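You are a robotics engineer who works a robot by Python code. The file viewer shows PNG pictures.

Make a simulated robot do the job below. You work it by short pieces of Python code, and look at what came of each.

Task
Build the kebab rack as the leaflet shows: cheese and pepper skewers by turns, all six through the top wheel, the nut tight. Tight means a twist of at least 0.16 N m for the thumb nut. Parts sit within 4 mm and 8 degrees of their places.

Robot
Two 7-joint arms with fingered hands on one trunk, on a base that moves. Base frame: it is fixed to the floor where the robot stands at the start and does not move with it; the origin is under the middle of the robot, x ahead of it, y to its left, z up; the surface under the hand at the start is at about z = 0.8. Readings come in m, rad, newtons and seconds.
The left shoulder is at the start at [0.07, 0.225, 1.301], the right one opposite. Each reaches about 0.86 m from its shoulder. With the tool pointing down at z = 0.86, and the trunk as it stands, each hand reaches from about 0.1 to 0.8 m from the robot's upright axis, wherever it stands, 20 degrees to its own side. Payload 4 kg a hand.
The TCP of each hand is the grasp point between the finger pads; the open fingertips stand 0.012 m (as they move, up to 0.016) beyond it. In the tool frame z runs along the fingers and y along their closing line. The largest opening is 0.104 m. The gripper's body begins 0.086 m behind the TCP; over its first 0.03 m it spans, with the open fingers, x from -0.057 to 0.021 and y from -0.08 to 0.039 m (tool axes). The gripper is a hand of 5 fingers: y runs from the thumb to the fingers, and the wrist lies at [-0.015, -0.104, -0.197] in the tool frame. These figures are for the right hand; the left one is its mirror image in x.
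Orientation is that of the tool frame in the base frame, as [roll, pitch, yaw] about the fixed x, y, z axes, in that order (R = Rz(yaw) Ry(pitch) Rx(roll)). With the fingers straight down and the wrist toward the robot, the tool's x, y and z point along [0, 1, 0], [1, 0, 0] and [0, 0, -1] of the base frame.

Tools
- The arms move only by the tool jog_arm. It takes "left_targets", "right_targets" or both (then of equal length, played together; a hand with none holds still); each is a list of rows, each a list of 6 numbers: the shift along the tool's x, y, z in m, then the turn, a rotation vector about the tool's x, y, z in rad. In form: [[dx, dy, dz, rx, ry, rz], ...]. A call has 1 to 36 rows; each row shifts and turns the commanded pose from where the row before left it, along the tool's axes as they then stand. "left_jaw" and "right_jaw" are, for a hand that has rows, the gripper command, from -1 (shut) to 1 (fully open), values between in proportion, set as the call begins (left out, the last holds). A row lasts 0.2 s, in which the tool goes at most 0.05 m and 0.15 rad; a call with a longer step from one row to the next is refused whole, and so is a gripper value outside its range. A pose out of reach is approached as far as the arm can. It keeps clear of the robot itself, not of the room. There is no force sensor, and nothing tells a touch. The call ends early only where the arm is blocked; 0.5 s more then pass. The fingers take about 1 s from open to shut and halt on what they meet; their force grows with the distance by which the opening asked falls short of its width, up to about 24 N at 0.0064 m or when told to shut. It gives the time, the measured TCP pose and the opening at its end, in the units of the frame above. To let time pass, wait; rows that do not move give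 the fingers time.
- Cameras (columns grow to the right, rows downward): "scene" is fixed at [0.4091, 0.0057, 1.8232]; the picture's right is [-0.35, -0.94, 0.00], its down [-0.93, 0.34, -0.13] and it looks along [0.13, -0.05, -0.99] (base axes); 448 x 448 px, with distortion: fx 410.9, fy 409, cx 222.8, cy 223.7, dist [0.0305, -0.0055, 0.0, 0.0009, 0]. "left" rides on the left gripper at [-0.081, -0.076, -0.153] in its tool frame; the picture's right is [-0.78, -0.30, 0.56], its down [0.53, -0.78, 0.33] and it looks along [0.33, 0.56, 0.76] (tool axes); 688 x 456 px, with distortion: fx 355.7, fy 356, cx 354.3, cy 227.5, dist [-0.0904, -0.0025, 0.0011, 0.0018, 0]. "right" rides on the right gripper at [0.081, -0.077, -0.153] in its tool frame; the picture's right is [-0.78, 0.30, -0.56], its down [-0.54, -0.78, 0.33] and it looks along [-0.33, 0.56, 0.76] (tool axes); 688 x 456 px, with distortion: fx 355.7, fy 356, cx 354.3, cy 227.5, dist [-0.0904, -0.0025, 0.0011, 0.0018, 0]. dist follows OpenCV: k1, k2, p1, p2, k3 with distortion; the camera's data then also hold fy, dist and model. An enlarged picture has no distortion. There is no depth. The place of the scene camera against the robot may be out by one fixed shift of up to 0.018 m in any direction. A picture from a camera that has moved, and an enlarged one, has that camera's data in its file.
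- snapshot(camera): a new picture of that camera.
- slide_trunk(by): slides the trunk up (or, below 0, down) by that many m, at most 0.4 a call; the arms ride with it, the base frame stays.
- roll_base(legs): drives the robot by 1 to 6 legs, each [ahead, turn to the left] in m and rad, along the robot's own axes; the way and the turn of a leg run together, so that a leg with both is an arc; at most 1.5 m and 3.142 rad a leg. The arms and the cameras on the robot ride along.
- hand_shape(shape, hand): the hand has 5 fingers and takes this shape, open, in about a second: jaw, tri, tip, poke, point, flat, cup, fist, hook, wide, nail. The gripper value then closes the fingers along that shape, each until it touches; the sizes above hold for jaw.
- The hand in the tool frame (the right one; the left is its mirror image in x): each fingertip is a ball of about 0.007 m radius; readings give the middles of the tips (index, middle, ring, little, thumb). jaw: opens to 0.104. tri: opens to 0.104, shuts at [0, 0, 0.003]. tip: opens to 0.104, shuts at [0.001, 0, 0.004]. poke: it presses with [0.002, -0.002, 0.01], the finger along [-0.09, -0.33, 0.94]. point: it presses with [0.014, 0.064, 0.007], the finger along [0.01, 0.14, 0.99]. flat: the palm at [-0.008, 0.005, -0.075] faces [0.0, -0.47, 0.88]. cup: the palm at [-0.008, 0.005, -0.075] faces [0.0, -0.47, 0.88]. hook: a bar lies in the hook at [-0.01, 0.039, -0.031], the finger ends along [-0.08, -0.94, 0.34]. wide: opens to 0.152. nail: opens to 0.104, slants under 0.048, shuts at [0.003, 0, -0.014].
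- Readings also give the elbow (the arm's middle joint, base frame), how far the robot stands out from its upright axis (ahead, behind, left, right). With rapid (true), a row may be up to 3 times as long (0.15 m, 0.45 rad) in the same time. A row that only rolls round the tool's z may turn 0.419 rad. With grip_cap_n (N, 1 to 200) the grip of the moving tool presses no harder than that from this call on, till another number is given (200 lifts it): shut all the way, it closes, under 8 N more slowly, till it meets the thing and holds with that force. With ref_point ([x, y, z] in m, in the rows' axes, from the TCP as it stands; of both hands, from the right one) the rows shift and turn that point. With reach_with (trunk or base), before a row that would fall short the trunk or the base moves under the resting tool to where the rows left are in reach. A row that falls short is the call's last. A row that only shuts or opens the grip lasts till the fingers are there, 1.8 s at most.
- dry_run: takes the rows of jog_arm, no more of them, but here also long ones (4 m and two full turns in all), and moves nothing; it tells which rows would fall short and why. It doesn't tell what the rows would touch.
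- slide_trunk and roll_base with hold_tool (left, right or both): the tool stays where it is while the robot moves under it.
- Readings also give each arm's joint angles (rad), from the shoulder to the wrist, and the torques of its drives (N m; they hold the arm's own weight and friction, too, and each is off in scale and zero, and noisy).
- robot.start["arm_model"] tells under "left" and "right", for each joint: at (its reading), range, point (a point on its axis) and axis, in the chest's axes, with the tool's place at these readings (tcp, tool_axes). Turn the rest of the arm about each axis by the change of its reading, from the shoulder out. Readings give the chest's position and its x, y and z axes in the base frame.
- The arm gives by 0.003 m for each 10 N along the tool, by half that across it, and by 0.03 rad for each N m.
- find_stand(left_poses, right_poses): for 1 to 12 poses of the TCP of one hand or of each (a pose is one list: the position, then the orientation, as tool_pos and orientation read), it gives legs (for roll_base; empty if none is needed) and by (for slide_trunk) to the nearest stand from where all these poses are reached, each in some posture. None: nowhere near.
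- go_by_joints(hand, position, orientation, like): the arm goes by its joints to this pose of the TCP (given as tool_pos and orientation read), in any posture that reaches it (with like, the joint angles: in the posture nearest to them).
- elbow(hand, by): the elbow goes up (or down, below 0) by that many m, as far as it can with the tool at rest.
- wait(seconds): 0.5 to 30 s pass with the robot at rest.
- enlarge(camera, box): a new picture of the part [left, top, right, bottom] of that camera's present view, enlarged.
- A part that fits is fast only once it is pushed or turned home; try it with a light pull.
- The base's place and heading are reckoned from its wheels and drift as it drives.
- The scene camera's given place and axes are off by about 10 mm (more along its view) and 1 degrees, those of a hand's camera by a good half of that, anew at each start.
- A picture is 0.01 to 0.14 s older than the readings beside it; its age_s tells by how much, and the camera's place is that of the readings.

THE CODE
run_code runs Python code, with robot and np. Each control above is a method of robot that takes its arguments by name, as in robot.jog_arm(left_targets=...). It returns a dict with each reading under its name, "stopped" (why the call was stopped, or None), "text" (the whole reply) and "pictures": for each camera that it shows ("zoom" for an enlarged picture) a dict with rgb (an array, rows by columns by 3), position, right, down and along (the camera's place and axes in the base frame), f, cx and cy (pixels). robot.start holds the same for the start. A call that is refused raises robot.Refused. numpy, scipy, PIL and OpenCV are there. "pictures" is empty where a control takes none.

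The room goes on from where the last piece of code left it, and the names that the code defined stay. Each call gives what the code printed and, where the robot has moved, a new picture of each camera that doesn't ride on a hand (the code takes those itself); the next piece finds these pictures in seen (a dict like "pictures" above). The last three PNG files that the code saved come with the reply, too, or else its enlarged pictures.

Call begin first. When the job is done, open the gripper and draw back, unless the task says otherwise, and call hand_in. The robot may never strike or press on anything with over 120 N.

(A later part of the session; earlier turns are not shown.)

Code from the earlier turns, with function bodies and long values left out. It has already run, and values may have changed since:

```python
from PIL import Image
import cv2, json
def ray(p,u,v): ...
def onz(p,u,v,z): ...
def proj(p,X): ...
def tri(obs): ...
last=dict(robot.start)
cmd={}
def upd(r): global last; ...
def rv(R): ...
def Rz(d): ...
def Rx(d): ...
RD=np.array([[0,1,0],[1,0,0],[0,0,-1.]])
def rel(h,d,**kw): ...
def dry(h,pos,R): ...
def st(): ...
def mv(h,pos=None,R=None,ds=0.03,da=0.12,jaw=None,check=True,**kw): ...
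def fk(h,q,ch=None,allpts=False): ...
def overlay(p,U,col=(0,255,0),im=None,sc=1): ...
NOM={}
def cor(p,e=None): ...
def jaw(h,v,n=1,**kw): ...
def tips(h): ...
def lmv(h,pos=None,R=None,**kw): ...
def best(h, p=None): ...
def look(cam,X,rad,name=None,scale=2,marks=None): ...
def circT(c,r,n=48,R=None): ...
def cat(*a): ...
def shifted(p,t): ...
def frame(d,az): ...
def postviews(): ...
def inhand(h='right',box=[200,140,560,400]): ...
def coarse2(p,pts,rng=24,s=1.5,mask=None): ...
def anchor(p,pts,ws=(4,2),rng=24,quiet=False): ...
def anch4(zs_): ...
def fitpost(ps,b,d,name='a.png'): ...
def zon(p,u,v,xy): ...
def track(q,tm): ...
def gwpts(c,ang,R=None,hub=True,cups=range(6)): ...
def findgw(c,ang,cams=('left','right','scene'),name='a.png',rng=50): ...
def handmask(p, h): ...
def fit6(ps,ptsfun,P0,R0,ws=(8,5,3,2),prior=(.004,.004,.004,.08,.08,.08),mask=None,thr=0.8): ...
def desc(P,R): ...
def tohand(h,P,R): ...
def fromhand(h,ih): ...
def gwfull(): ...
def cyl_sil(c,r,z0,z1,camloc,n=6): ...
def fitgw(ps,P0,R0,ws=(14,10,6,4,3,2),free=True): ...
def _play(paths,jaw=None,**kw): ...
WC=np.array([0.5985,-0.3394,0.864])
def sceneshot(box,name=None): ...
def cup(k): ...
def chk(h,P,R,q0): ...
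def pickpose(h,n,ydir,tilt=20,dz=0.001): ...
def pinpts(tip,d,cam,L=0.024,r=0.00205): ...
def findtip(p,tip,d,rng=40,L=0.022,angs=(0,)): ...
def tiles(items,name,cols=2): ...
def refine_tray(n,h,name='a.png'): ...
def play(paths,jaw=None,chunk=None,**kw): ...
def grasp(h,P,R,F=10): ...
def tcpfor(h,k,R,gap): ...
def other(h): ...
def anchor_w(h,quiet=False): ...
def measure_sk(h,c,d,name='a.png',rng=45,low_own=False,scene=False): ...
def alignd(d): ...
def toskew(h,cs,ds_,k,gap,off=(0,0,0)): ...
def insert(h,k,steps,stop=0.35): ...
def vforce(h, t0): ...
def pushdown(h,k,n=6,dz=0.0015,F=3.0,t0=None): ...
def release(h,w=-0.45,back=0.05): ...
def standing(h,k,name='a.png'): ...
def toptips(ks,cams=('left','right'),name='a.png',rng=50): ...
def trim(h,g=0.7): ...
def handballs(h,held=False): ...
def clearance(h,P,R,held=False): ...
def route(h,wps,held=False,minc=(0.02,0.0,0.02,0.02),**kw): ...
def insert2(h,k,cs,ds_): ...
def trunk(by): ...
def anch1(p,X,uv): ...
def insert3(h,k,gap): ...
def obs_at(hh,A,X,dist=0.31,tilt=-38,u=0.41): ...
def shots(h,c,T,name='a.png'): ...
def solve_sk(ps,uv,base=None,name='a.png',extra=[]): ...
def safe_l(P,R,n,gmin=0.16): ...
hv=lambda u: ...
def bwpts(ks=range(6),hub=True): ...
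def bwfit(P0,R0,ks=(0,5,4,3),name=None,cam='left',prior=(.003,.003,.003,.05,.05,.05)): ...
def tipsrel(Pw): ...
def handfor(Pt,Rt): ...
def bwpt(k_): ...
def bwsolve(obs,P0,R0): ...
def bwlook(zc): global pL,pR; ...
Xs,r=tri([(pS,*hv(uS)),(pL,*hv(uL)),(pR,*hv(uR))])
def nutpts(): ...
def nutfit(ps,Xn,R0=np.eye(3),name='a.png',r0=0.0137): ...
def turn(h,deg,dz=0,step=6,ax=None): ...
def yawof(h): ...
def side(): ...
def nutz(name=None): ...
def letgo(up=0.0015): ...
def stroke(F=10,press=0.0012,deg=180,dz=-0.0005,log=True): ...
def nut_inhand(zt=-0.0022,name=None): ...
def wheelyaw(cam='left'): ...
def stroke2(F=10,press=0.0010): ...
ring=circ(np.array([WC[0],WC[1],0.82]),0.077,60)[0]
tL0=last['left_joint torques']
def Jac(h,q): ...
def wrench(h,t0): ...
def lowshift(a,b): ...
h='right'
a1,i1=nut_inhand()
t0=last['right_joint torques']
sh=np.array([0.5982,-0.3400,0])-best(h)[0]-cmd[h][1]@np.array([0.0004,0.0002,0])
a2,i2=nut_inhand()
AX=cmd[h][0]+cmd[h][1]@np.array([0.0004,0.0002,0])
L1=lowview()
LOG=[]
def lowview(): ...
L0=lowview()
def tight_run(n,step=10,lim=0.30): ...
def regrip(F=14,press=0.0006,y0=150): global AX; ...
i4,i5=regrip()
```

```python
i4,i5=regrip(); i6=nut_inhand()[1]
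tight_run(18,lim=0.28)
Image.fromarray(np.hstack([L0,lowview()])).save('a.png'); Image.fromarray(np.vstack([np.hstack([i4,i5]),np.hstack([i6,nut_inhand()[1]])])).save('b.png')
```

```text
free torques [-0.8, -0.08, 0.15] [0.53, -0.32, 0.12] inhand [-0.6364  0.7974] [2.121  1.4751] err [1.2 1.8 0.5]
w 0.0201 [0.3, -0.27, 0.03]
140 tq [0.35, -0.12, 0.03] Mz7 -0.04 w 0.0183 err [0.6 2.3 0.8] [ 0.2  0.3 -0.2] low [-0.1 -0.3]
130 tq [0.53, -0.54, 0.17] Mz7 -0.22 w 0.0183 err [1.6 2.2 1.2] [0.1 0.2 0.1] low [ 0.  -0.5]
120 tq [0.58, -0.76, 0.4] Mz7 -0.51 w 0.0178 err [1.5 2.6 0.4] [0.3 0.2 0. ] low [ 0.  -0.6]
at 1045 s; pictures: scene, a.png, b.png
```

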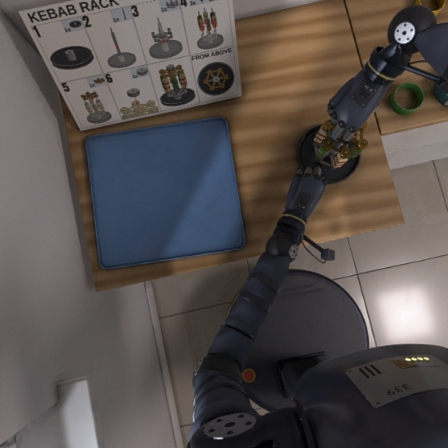

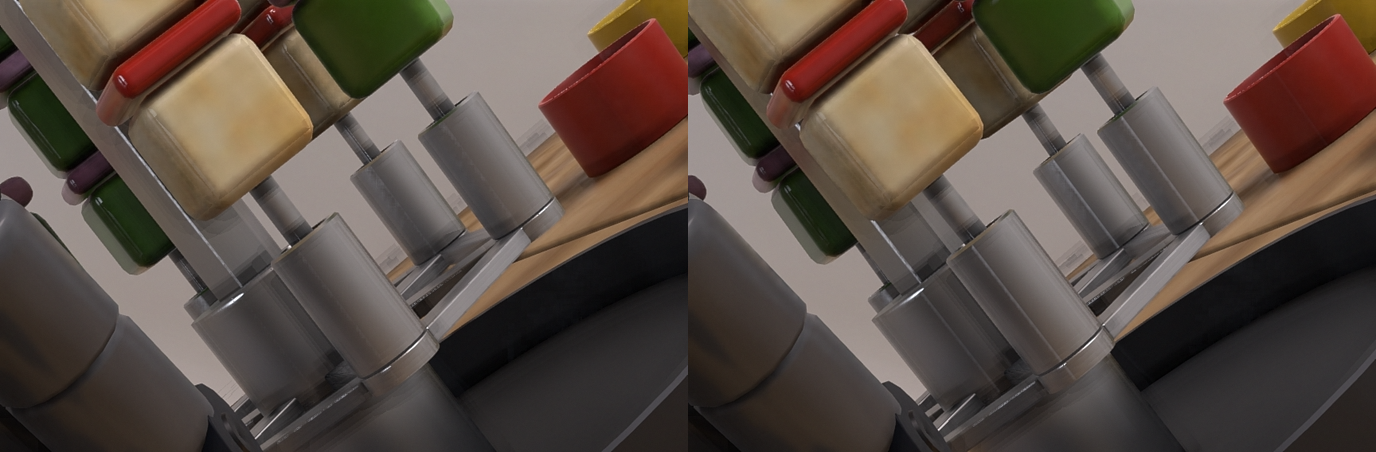

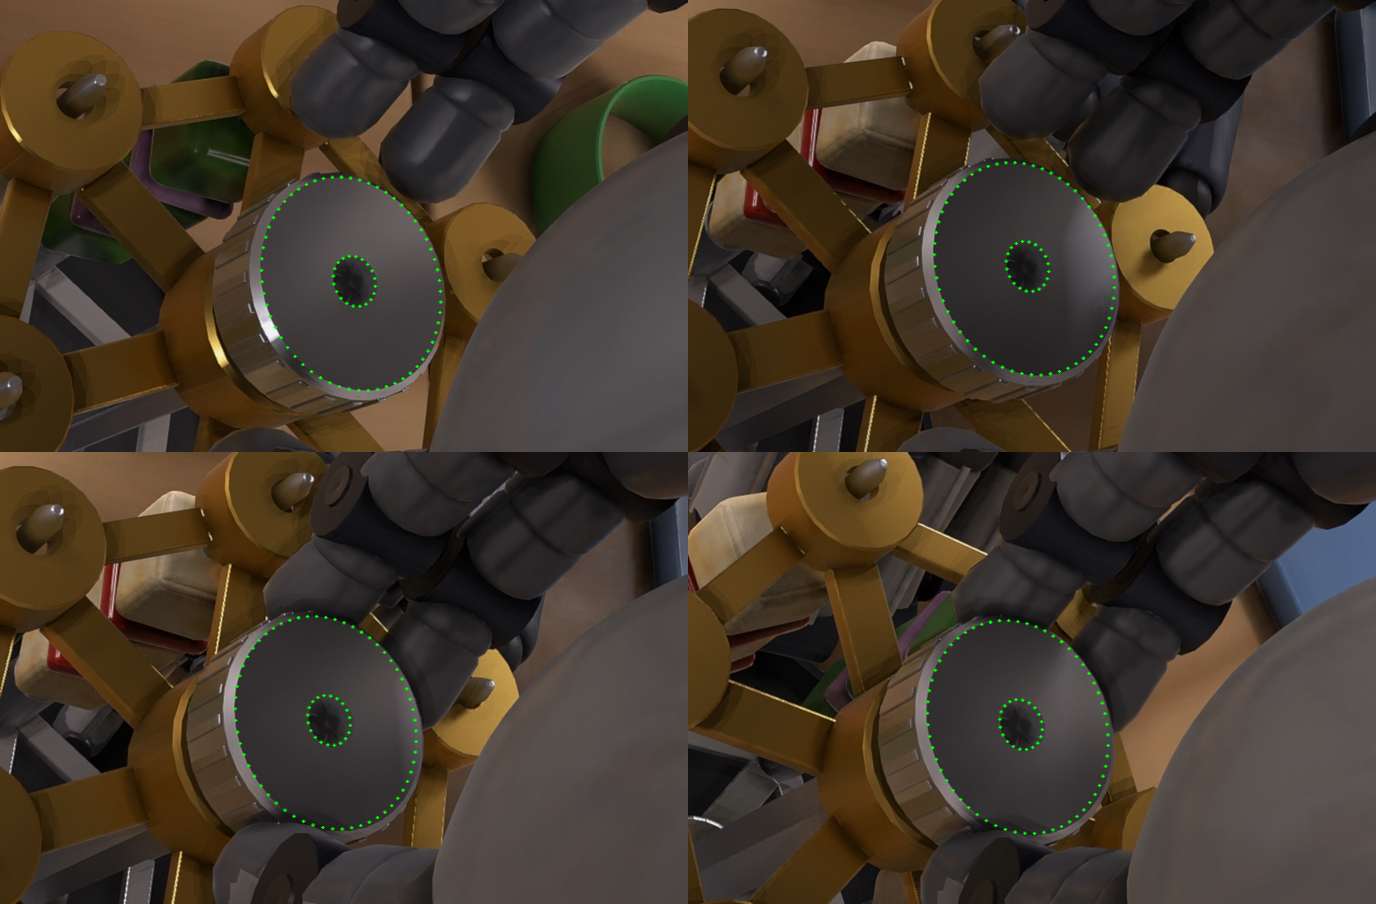

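```python
base=[t for y,t in LOG[:-1] if abs(y-120)<1]; print(base,last['right_joint torques'])
print(Jac(h,last['right_joint angles']).round(3))
for b_ in base: print(wrench(h,b_).round(2))
base130=[t for y,t in LOG if abs(y-130)<1]; print(base130)
for i in range(3):
    upd(robot.wait(seconds=0.5)); print(last['right_joint torques'],wrench(h,np.mean(base,0)).round(2))
```

```text
[[17.6, 0.82, 7.3, 1.45, 0.86, 0.06, 0.1], [17.9, 0.84, 7.36, 0.87, 0.69, 0.12, 0.02]] [16.64, 1.82, 5.81, 0.61, 0.58, -0.76, 0.4]
[[ 0.328 -0.049  0.468 -0.148 -0.989  0.   ]
 [ 0.035 -0.542 -0.027 -0.226  0.034 -0.974]
 [ 0.192  0.17   0.302  0.809 -0.55  -0.206]
 [-0.204  0.259  0.053  0.241 -0.009  0.97 ]
 [-0.074  0.182  0.106  0.857  0.471 -0.209]
 [ 0.196  0.095 -0.032  0.262 -0.747 -0.611]
 [-0.036 -0.007  0.01  -0.331  0.525 -0.784]]
[-3.08 -2.87 -0.6  -0.01  0.04 -0.19]
[-4.08 -2.26 -0.6  -0.02  0.02 -0.25]
[[18.33, 0.44, 7.1, 1.4, 0.86, -0.15, 0.09], [18.03, 0.74, 6.84, 0.55, 0.86, -0.16, 0.06], [17.84, 0.6, 5.44, 0.19, 0.53, -0.54, 0.17]]
[16.85, 1.64, 5.96, 0.44, 0.74, -0.72, 0.31] [-3.22 -2.29 -0.23  0.03  0.05 -0.15]
[16.61, 1.21, 5.72, 0.61, 0.68, -0.8, 0.38] [-3.75 -2.05 -0.67 -0.02  0.05 -0.18]
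[16.74, 1.83, 5.95, 0.76, 0.63, -0.79, 0.4] [-3.72 -2.49 -0.22 -0.02  0.03 -0.21]
at 1047 s; pictures: scene
```

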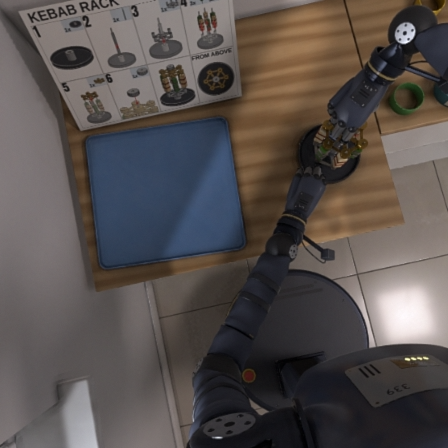

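```python
def baseat(y):
    L=[(yy,t) for yy,t in LOG[:36]]; ys=np.array([l[0] for l in L]); Ts_=np.array([l[1] for l in L]); w=np.exp(-((ys-y)/18)**2)
    A=np.stack([np.ones_like(ys),ys-y],1)*np.sqrt(w)[:,None]; return np.linalg.lstsq(A,Ts_*np.sqrt(w)[:,None],rcond=None)[0][0]
def avgw():
    W_=[]
    for i in range(3): upd(robot.wait(seconds=0.5)); W_.append(wrench(h,baseat(yawof(h))))
    return np.mean(W_,0)
jaw(h,-1,grip_cap_n=19); rel(h,[0.0008,0.0005,0]); AX=AX+[0.0008,0.0005,0]; print(avgw().round(2),last['right_width'])
ims=[nut_inhand()[1]]
for i in range(6):
    turn(h,-4,0,step=2); W_=avgw(); print(round(yawof(h)),W_.round(2),last['right_joint torques'][4:],last['right_width'],tips(h)[[0,1,4],0]*1000,lowshift(L0,lowview())); ims.append(nut_inhand()[1])
    if W_[5]<-0.31: break
Image.fromarray(np.hstack([ims[0],ims[-1]])).save('b.png'); Image.fromarray(np.hstack([L0,lowview()])).save('a.png')
```

```text
[-5.26 -2.92 -1.47 -0.02  0.05 -0.21] 0.0179
116 [-5.62 -0.18 -0.92  0.01  0.01 -0.15] [1.13, -0.88, 0.37] 0.0172 [ 8.  -8.9 -0.9] [ 0.3 -0.5]
112 [-4.45 -0.01 -0.39  0.    0.03 -0.07] [1.16, -0.73, 0.31] 0.0172 [ 8.  -8.6 -0.7] [ 0.4 -0.6]
108 [-4.54  0.59 -1.32 -0.03  0.04 -0.06] [1.15, -0.66, 0.36] 0.0167 [ 8.  -8.6 -2.4] [ 0.3 -0.5]
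104 [-7.5   0.48 -0.03 -0.01  0.03 -0.06] [1.51, -1.2, 0.39] 0.0151 [ 8.3 -9.4  0. ] [ 0.3 -0.8]
100 [-7.45  1.01 -0.01  0.    0.03 -0.05] [1.54, -1.21, 0.45] 0.015 [ 8.3 -9.4 -0.4] [ 0.6 -0.6]
96 [-7.52  0.79  0.08  0.    0.05 -0.08] [1.55, -1.23, 0.46] 0.0153 [  9.  -10.5  -1. ] [ 0.6 -0.5]
at 1063 s; pictures: scene, b.png, a.png
```

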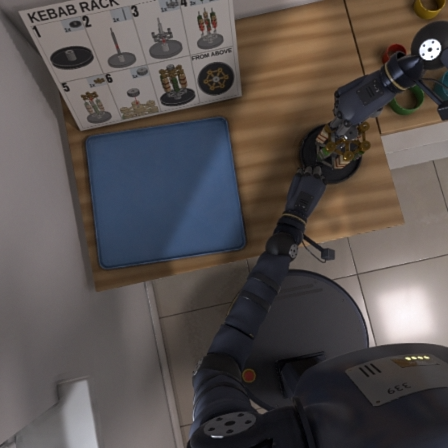

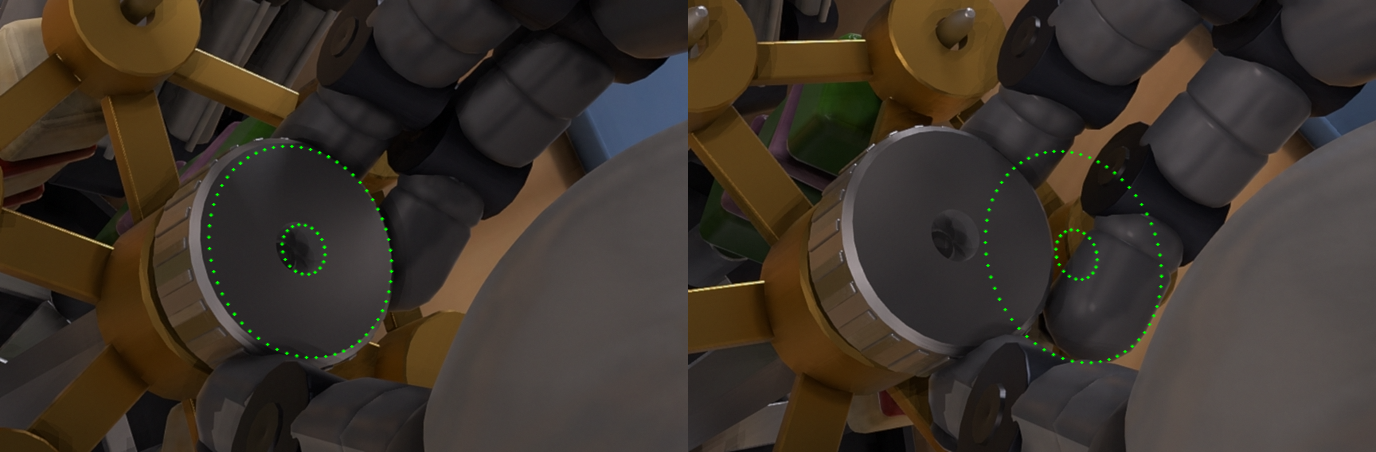

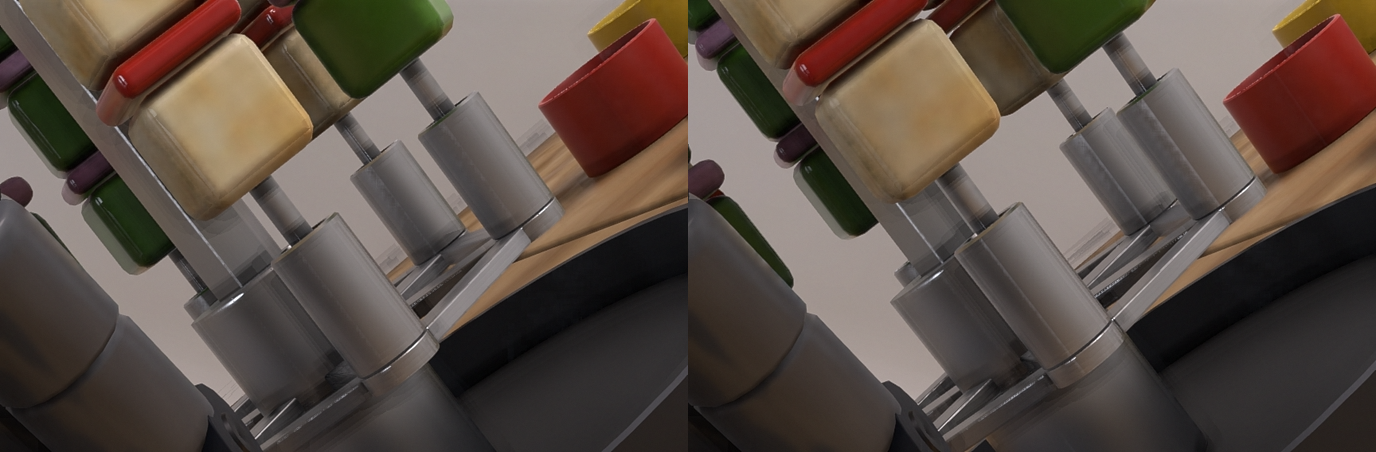

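```python
jaw(h,-0.1,grip_cap_n=200); print(last['right_width'],vforce('left',tL0).round(1))
rel(h,[0,0,0.03],ds=0.008); trim(h,1.0); st()
pR=look('right',Xs+[0,0,-0.01],0.06,'b.png'); pS=look('scene',WC+[0,0,0.0],0.10); Image.fromarray(overlay(pS,proj(pS,ring),sc=2)).save('a.png')
pL=look('left',WC+[0,0,0.05],0.085,'c.png')
```

```text
0.0469 [ 1.  -2.6  8.5]
left [ 0.5546 -0.2938  0.8118] err [ 0.4154 -0.1143  4.5372] [-0.2029 -0.2904 -0.5073] w 0.0001 
   q [0.04, 0.134, -0.744, 1.374, 0.908, 0.119, -0.761] elb [0.2213, 0.0855, 0.9819]
right [ 0.6006 -0.3392  1.0075] err [ 0.1291 -0.5058  0.16  ] [ 0.4227  0.2377 -0.4   ] w 0.0469 
   q [1.374, 0.614, -1.59, 1.339, 2.101, -1.166, -1.262] elb [0.371, -0.5999, 1.2542]
t 1066.7 chest [0.0844, -0.1528, 1.3102] [0.0882, -0.1522, -0.152] [0.64, 0.27, 0.331, 0.467]
at 1067 s; pictures: scene, b.png, a.png, c.png
```

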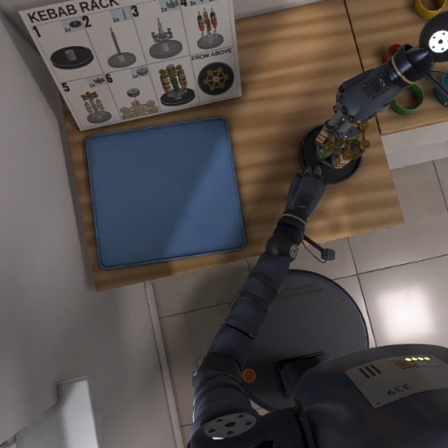

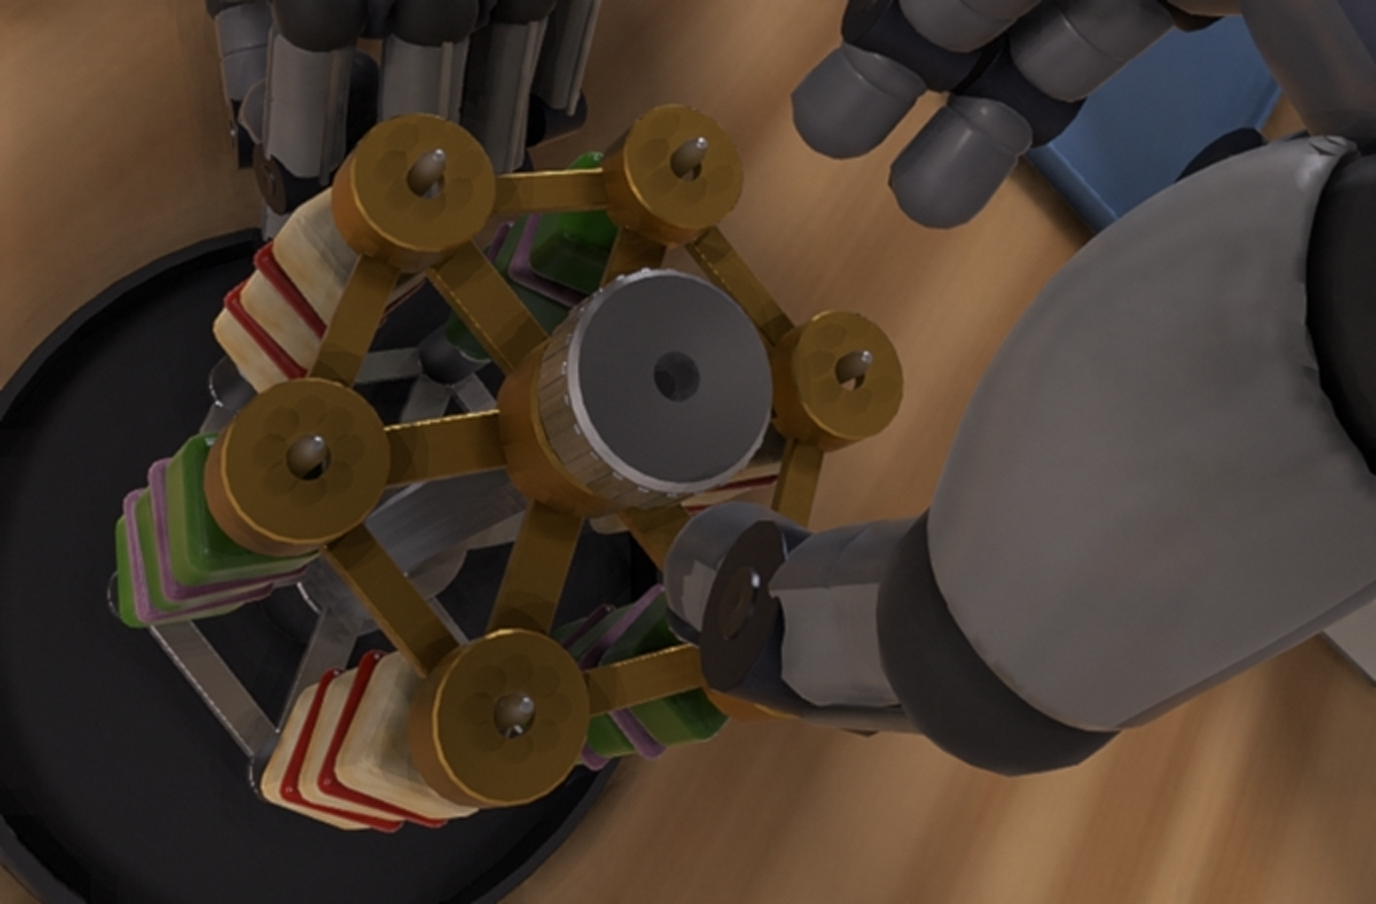

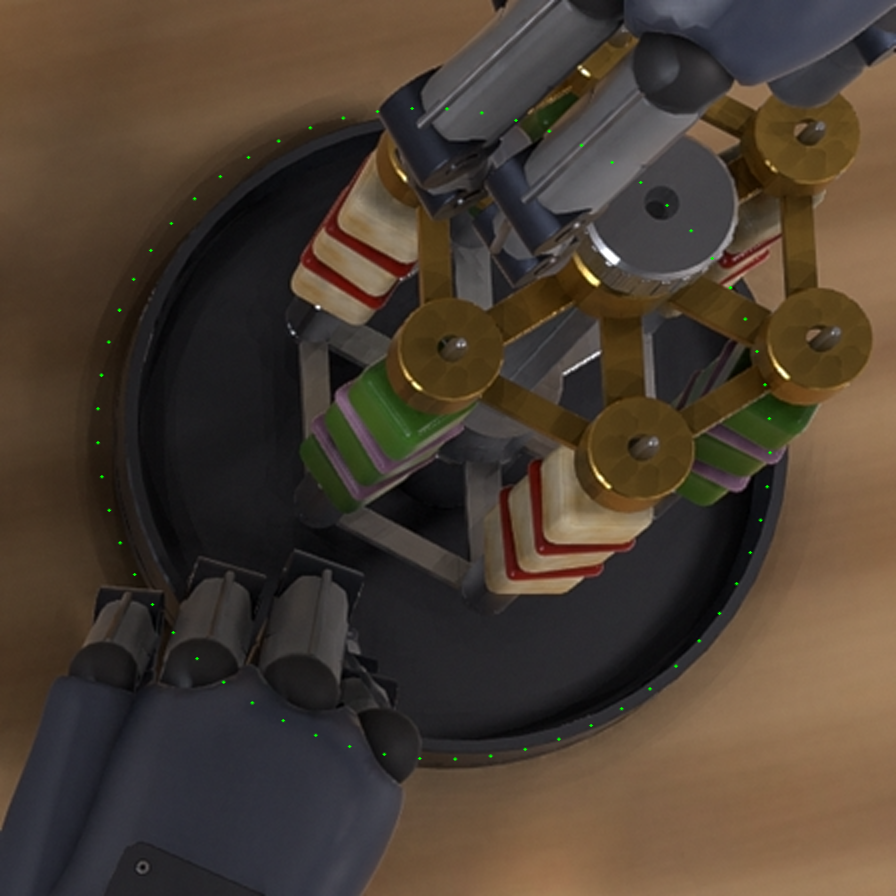

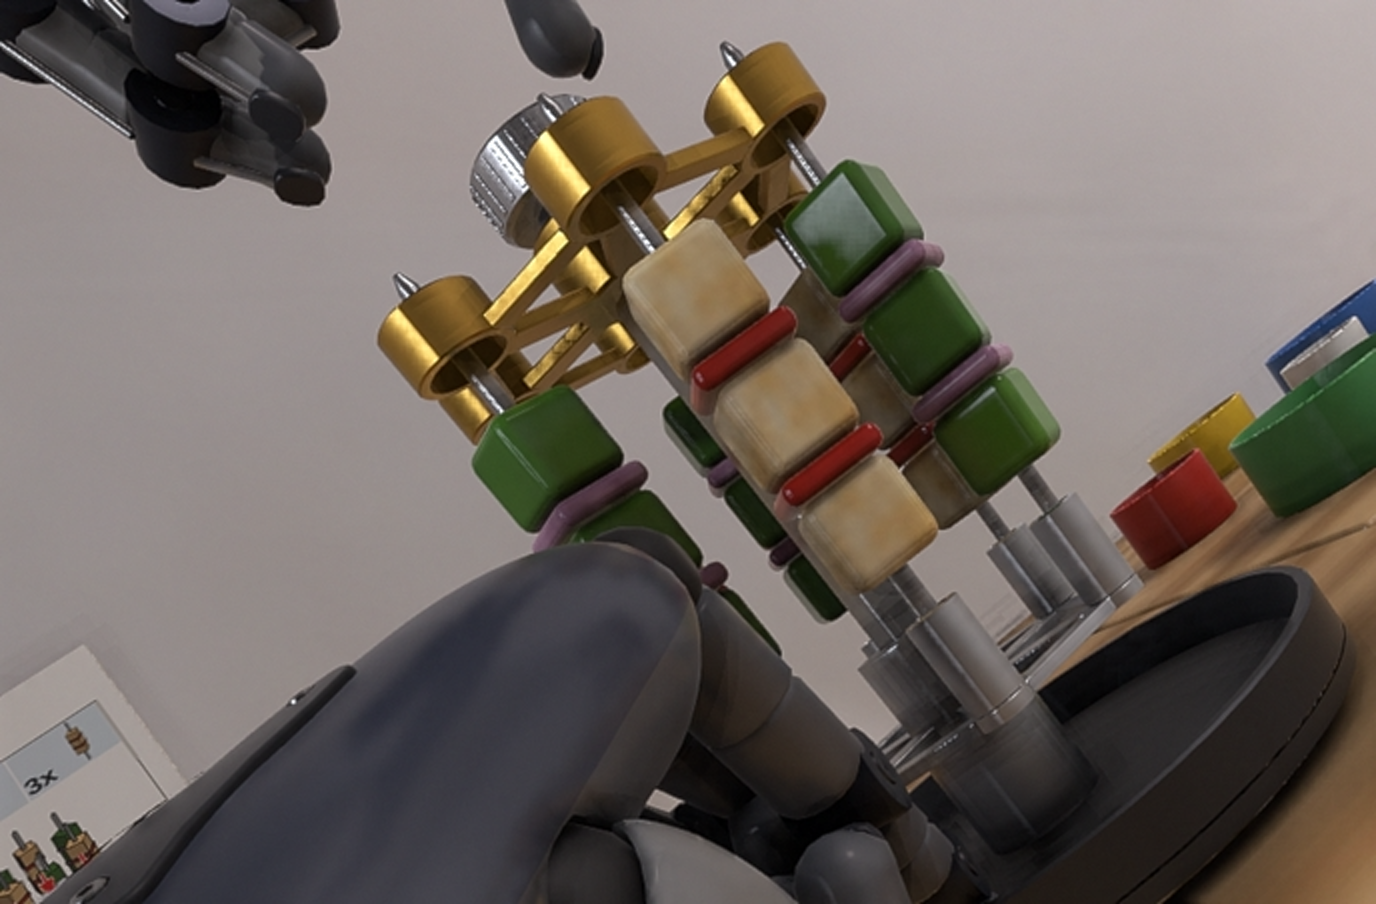

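```python
Xn,r=tri([(pS,*hv((661,203))),(pR,*hv((676,376)))]); print(Xn,r,onz(pS,661/2,203/2,0.980))
Xn=onz(pS,661/2,203/2,0.980)
Po,Ro,Cc,y=obs_at('right',250,Xn-[0,0,0.013],0.30,tilt=-57); print(Po,Cc,y,clearance('right',Po,Ro),dry('right',Po,Ro)[:50])
print(route(h,[(cmd[h][0]+[0,-0.03,0.02],cmd[h][1]),([0.62,-0.47,1.03],Rz(80)@RD@Rx(-30)),(Po,Ro)])); st()
pR=look('right',Xn-[0,0,0.013],0.022,'a.png')
```

```text
[ 0.5928 -0.3427  0.9817] [np.float64(0.00042706338938000495), np.float64(0.0004270633893798729)] [ 0.5937 -0.3435  0.98  ]
[ 0.6263 -0.4875  0.9961] [ 0.4954 -0.6228  1.0152] 71.41110757916681 [0.0752 0.1321 0.7558 1.    ] every row is in reach
right fingertips at the last
True
left [ 0.5545 -0.2937  0.8118] err [ 0.3154 -0.0143  4.5372] [-0.2029 -0.2904 -0.5073] w 0.0001 
   q [0.042, 0.134, -0.745, 1.372, 0.908, 0.12, -0.759] elb [0.2198, 0.0845, 0.9834]
right [ 0.6253 -0.4852  0.9949] err [-1.0186  2.2863 -1.1725] [ 0.5128  0.1286 -0.2965] w 0.0469 
   q [0.784, 0.611, -0.712, 0.602, 2.595, -1.595, -1.897] elb [0.2997, -0.594, 1.1227]
t 1070.5 chest [0.0842, -0.1529, 1.3107] [0.0882, -0.1522, -0.152] [0.634, 0.27, 0.331, 0.518]
at 1070 s; pictures: scene, a.png
```

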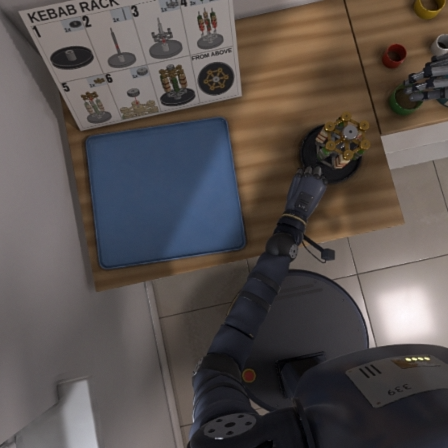

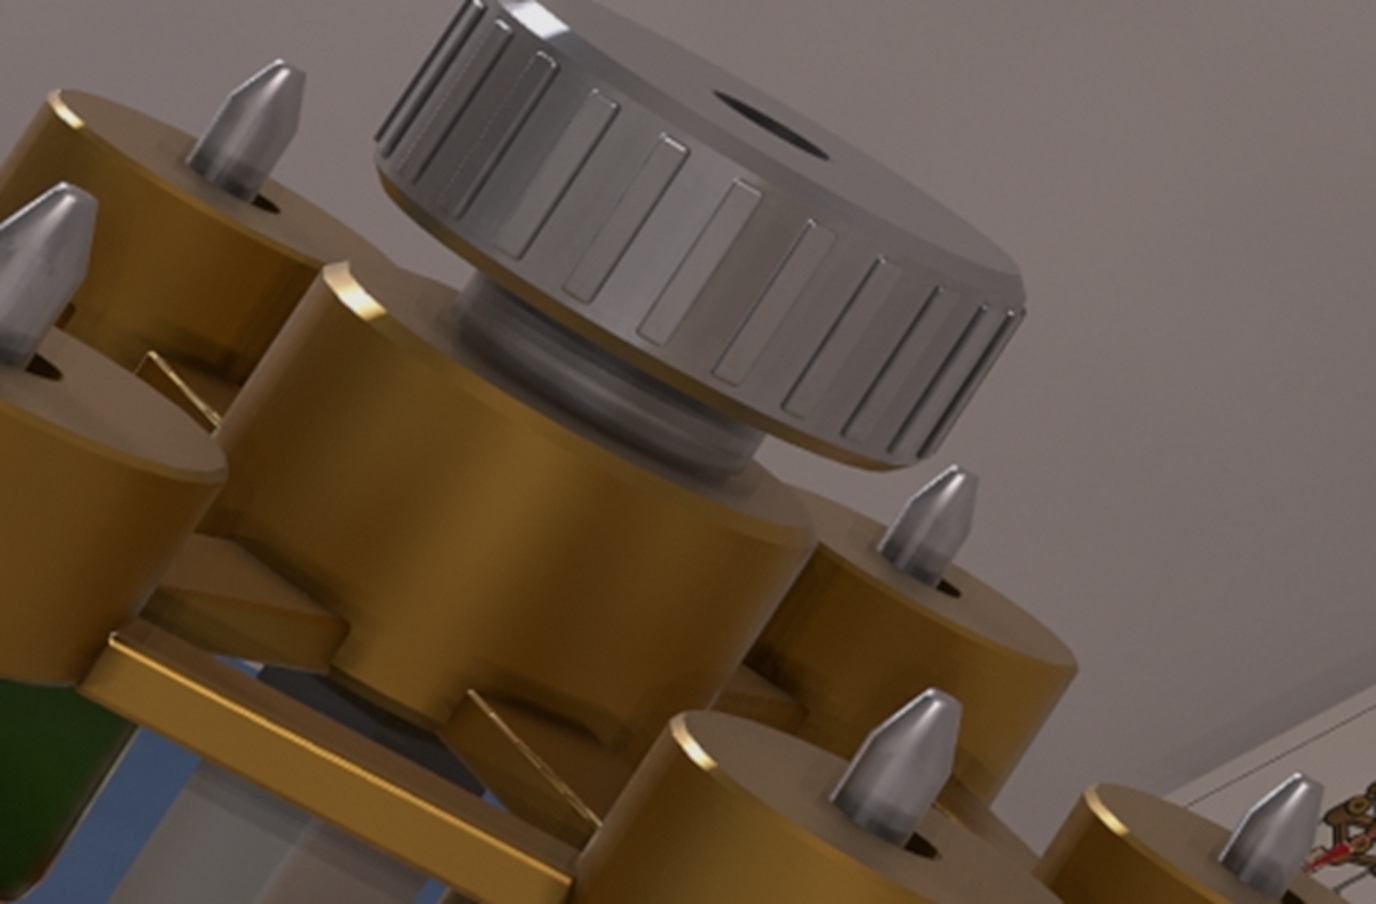

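```python
rel('left',[0,0,-0.0025]); print(vforce('left',tL0).round(1))
Rn=Rz(120)@RD
print(route(h,[([0.62,-0.47,1.03],Rz(80)@RD@Rx(-30)),([0.60,-0.38,1.04],Rz(105)@RD),([Xn[0],Xn[1],1.015],Rn)],minc=(0.005,0,0.02,0.02))); trim(h,1.0)
jaw(h,-0.2,grip_cap_n=200); lmv(h,[Xn[0],Xn[1],0.992],Rn,ds=0.008); trim(h); lmv(h,[Xn[0],Xn[1],0.979],Rn,ds=0.004); trim(h); lmv(h,[Xn[0],Xn[1],0.979],Rn)
def centre(tgt=(0.3,0.5)):
    for i in range(3):
        a,im=nut_inhand(); print('inhand',a.round(2),best(h)[0]); e=(a-np.array(tgt))/1000
        if np.linalg.norm(e)<0.0005 or np.linalg.norm(e)>0.007: break
        rel(h,cmd[h][1]@np.r_[e,0])
    return im
im=centre(); pL=look('left',Xn-[0,0,0.006],0.035)
Image.fromarray(np.hstack([im,pL['rgb']])).save('a.png'); print(last['right_joint torques'])
```

```text
[-0.  -2.9 13. ]
True
inhand [-0.68  2.39] [ 0.5939 -0.3445  0.9784]
inhand [0.24 0.2 ] [ 0.5929 -0.3428  0.9797]
[16.57, 1.07, 5.88, 2.04, 0.64, 0.06, 0.05]
at 1080 s; pictures: scene, a.png
```

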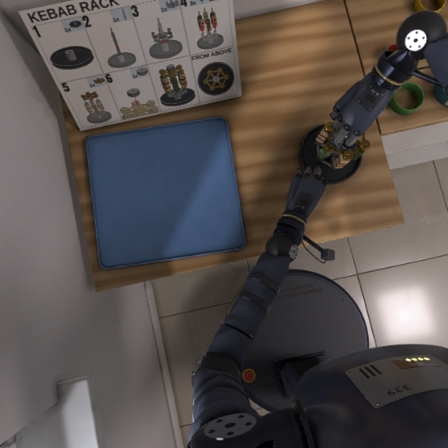

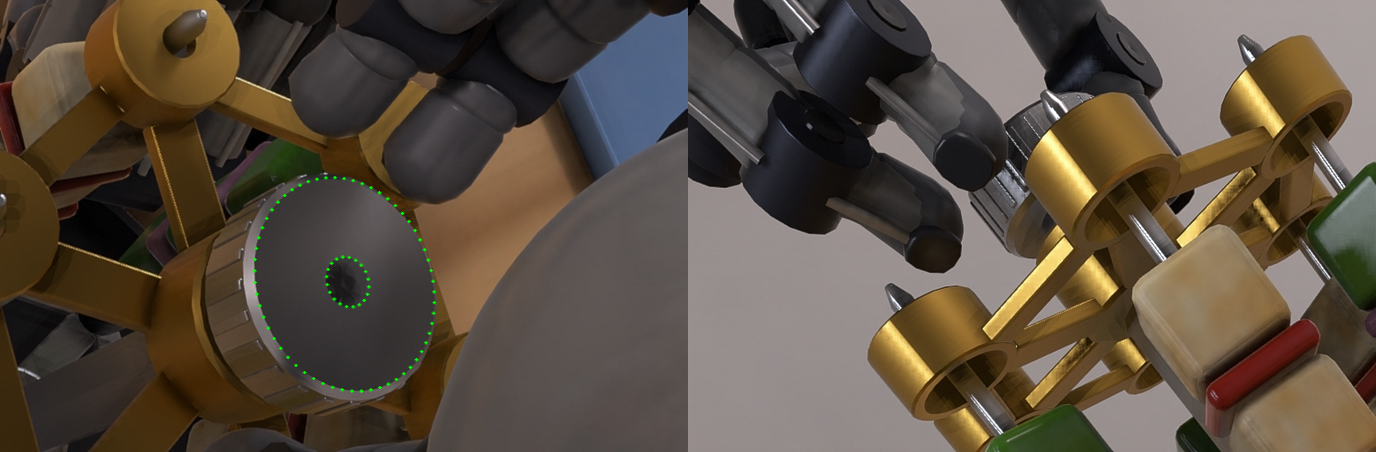

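```python
from scipy.ndimage import map_coordinates, gaussian_filter
def ribs(zt=-0.0022):
    z=robot.enlarge(camera='right',box=[290,215,410,325])['pictures']['zoom']; t_,Rm=NOM['right']
    p=cor(dict(z,cam='right',position=t_,right=Rm[:,0],down=Rm[:,1],along=Rm[:,2]))
    X0=np.array([0.001,0,zt]); pts=cat(circT(X0,0.0140,60),circT(X0,0.0033,20)); t=anchor(p,pts,rng=45,quiet=True); q=shifted(p,t)
    o_,r_=ray(p,*proj(q,X0)[0]); X=o_+r_*(zt-o_[2])/r_[2]
    th=np.radians(np.arange(-75,25,0.25)); zz=np.linspace(0.0005,0.011,40)
    Pp=np.array([[X0+[0.0152*np.cos(a),0.0152*np.sin(a),z_] for a in th] for z_ in zz]).reshape(-1,3); U=proj(q,Pp)
    strip=np.stack([map_coordinates(p['rgb'][...,c_].astype(float),[U[:,1],U[:,0]],order=1).reshape(len(zz),len(th)) for c_ in range(3)],-1)
    return X[:2]*1000,np.clip(strip*2,0,255).astype(np.uint8),p['rgb']
AX=cmd[h][0]+cmd[h][1]@np.array([0.0003,0.0005,0])
BASE={}; SF=[]
for i in range(8):
    turn(h,-5,0,step=2.5); BASE[round(yawof(h))]=last['right_joint torques']; SF.append(ribs()[1])
print(BASE); turn(h,40,0,step=5); centre(); AX=cmd[h][0]+cmd[h][1]@np.array([0.0003,0.0005,0])
ys=np.array(list(BASE)); Tb=np.array(list(BASE.values())); cf=np.polyfit(ys,Tb,1)
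def base2(y): return cf[0]*y+cf[1]
def wrench2(h,t0):
    J=Jac(h,last[h+'_joint angles']); dt=np.array(last[h+'_joint torques'])-np.array(t0); w=1/np.array([.45,.45,.3,.3,.1,.1,.04])
    A=np.vstack([J*w[:,None],np.diag([1/8,1/8,1/8,1/0.03,1/0.03,1/1.0])]); return np.linalg.lstsq(A,np.r_[dt*w,np.zeros(6)],rcond=None)[0]
L0=lowview(); jaw(h,-1,grip_cap_n=12); a,s0,im0=ribs(); SG=[s0]; print('gripped',a.round(1),last['right_width'])
for i in range(8):
    turn(h,-5,0,step=2.5); W_=wrench2(h,base2(yawof(h))); a,s_,im1=ribs(); SG.append(s_)
    print(round(yawof(h)),W_.round(2),last['right_joint torques'][4:],last['right_width'],a.round(1))
    if abs(a[0]-0.3)>3 or W_[5]<-0.36: break
jaw(h,-0.2,grip_cap_n=200)
def stack(S): return cv2.resize(np.vstack([np.pad(s,((0,3),(0,0),(0,0))) for s in S]),None,fx=1.6,fy=2,interpolation=cv2.INTER_CUBIC)
A_,B_=stack(SF+[SF[-1]*0]),stack(SG+[SG[-1]*0]*(9-len(SG))); Image.fromarray(np.hstack([A_,A_[:,:20]*0,B_])).save('a.png')
Image.fromarray(np.vstack([np.hstack([im0,im1]),np.hstack([L0,lowview()])])).save('b.png')
```

```text
{115: [15.9, 1.37, 7.03, 2.69, 0.63, 0.15, 0.07], 110: [16.55, 1.98, 6.15, 2.55, 0.59, 0.15, 0.03], 105: [16.32, 1.58, 6.77, 2.33, 0.73, 0.03, -0.04], 100: [15.23, 2.38, 6.52, 2.85, 0.54, 0.31, 0.1], 95: [15.22, 2.33, 7.25, 3.14, 0.61, 0.33, 0.05], 90: [14.93, 2.48, 7.24, 3.21, 0.61, 0.28, 0.07], 85: [14.53, 2.0, 7.21, 2.66, 0.62, 0.44, 0.03], 80: [14.4, 2.88, 7.11, 2.95, 0.43, 0.53, 0.03]}
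inhand [0.3  1.55] [ 0.5932 -0.343   0.9792]
inhand [0.07 0.62] [ 0.5932 -0.3421  0.9776]
gripped [-0.1  1.3] 0.0225
115 [-1.07  1.33  0.52  0.   -0.    0.06] [1.07, 0.0, 0.03] 0.0225 [-0.9  1.6]
110 [-1.45  0.97  1.49 -0.01 -0.   -0.13] [1.02, 0.02, 0.22] 0.0227 [-1.1  1.8]
105 [-1.91  1.79  1.1  -0.   -0.   -0.17] [1.16, 0.13, 0.27] 0.0223 [-1.7  1.5]
100 [-0.31  2.14  0.6  -0.    0.   -0.15] [1.06, 0.48, 0.19] 0.0226 [-3.3  0.9]
at 1096 s; pictures: scene, a.png, b.png
```

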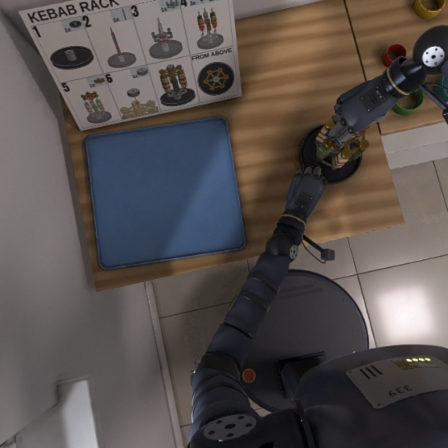

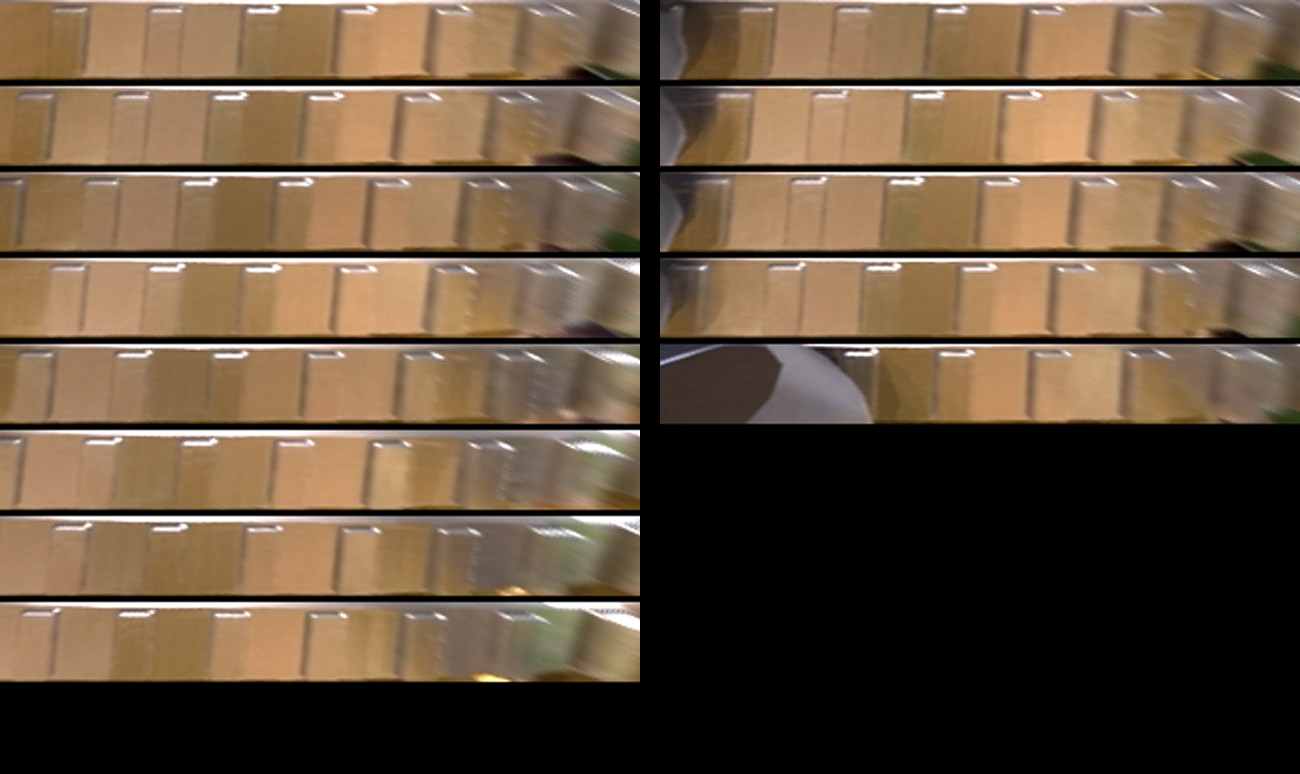

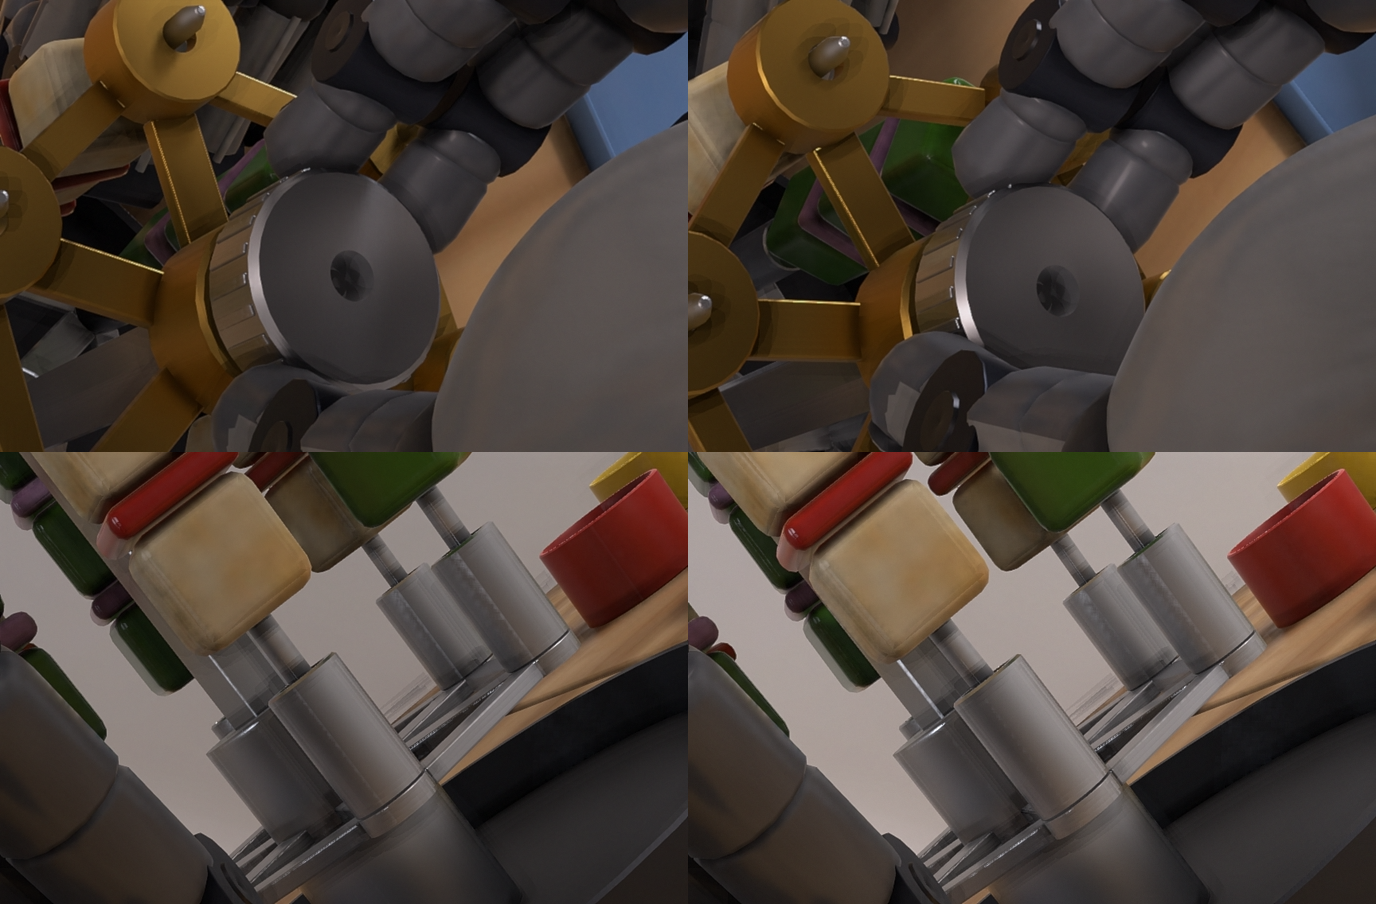

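```python
rel('left',[0,0,-0.002]); print('left',vforce('left',tL0).round(1))
turn(h,120-yawof(h),0,step=5)
def quick(deg=24,F=24,tgt=(0.9,0.5),nrow=3,pre=True):
    global AX
    centre(tgt); a0,s0,im0=ribs(); w0=look('left',Xn-[0,0,0.02],0.05)['rgb']; l0=lowview(); AX=cmd[h][0]+cmd[h][1]@np.array([tgt[0]/1000,tgt[1]/1000,0])
    jaw(h,-1,grip_cap_n=F); a1,s1,im1=ribs(); print('gripped',a1.round(1),last['right_width'],wrench2(h,base2(yawof(h))).round(2))
    turn(h,-deg,0,step=deg/nrow+1e-6); W_=wrench2(h,base2(yawof(h))); a2,s2,im2=ribs(); print(round(yawof(h)),W_.round(2),last['right_joint torques'][4:],last['right_width'],a2.round(1),tips(h)[[0,1,4]].ravel()*1000)
    jaw(h,-0.2,grip_cap_n=200); turn(h,deg,0,step=6); a3,s3,im3=ribs(); print('free',a3.round(1))
    Image.fromarray(stack([s0,s1,s2,s3])).save('a.png'); Image.fromarray(np.vstack([np.hstack([im1,im2]),np.hstack([im0,im3]),np.hstack([l0,lowview()])])).save('b.png')
quick()
```

```text
left [-1.6 -1.  15.8]
inhand [-1.58 -2.64] [ 0.5932 -0.3424  0.9793]
inhand [0.42 1.12] [ 0.5971 -0.3436  0.9781]
inhand [0.62 0.81] [ 0.5971 -0.3433  0.9783]
gripped [0.2 2.3] 0.0203 [-0.39  0.87  1.17 -0.01 -0.    0.04]
96 [ 4.28  3.1   3.52  0.    0.   -0.27] [1.06, 1.69, 0.16] 0.0183 [-2.3  1.3] [  9.3  15.2   3.1  -8.4  18.1   4.6  -6.8 -18.4   3.2]
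free [ 0.9 -0.2]
at 1105 s; pictures: scene, a.png, b.png
```

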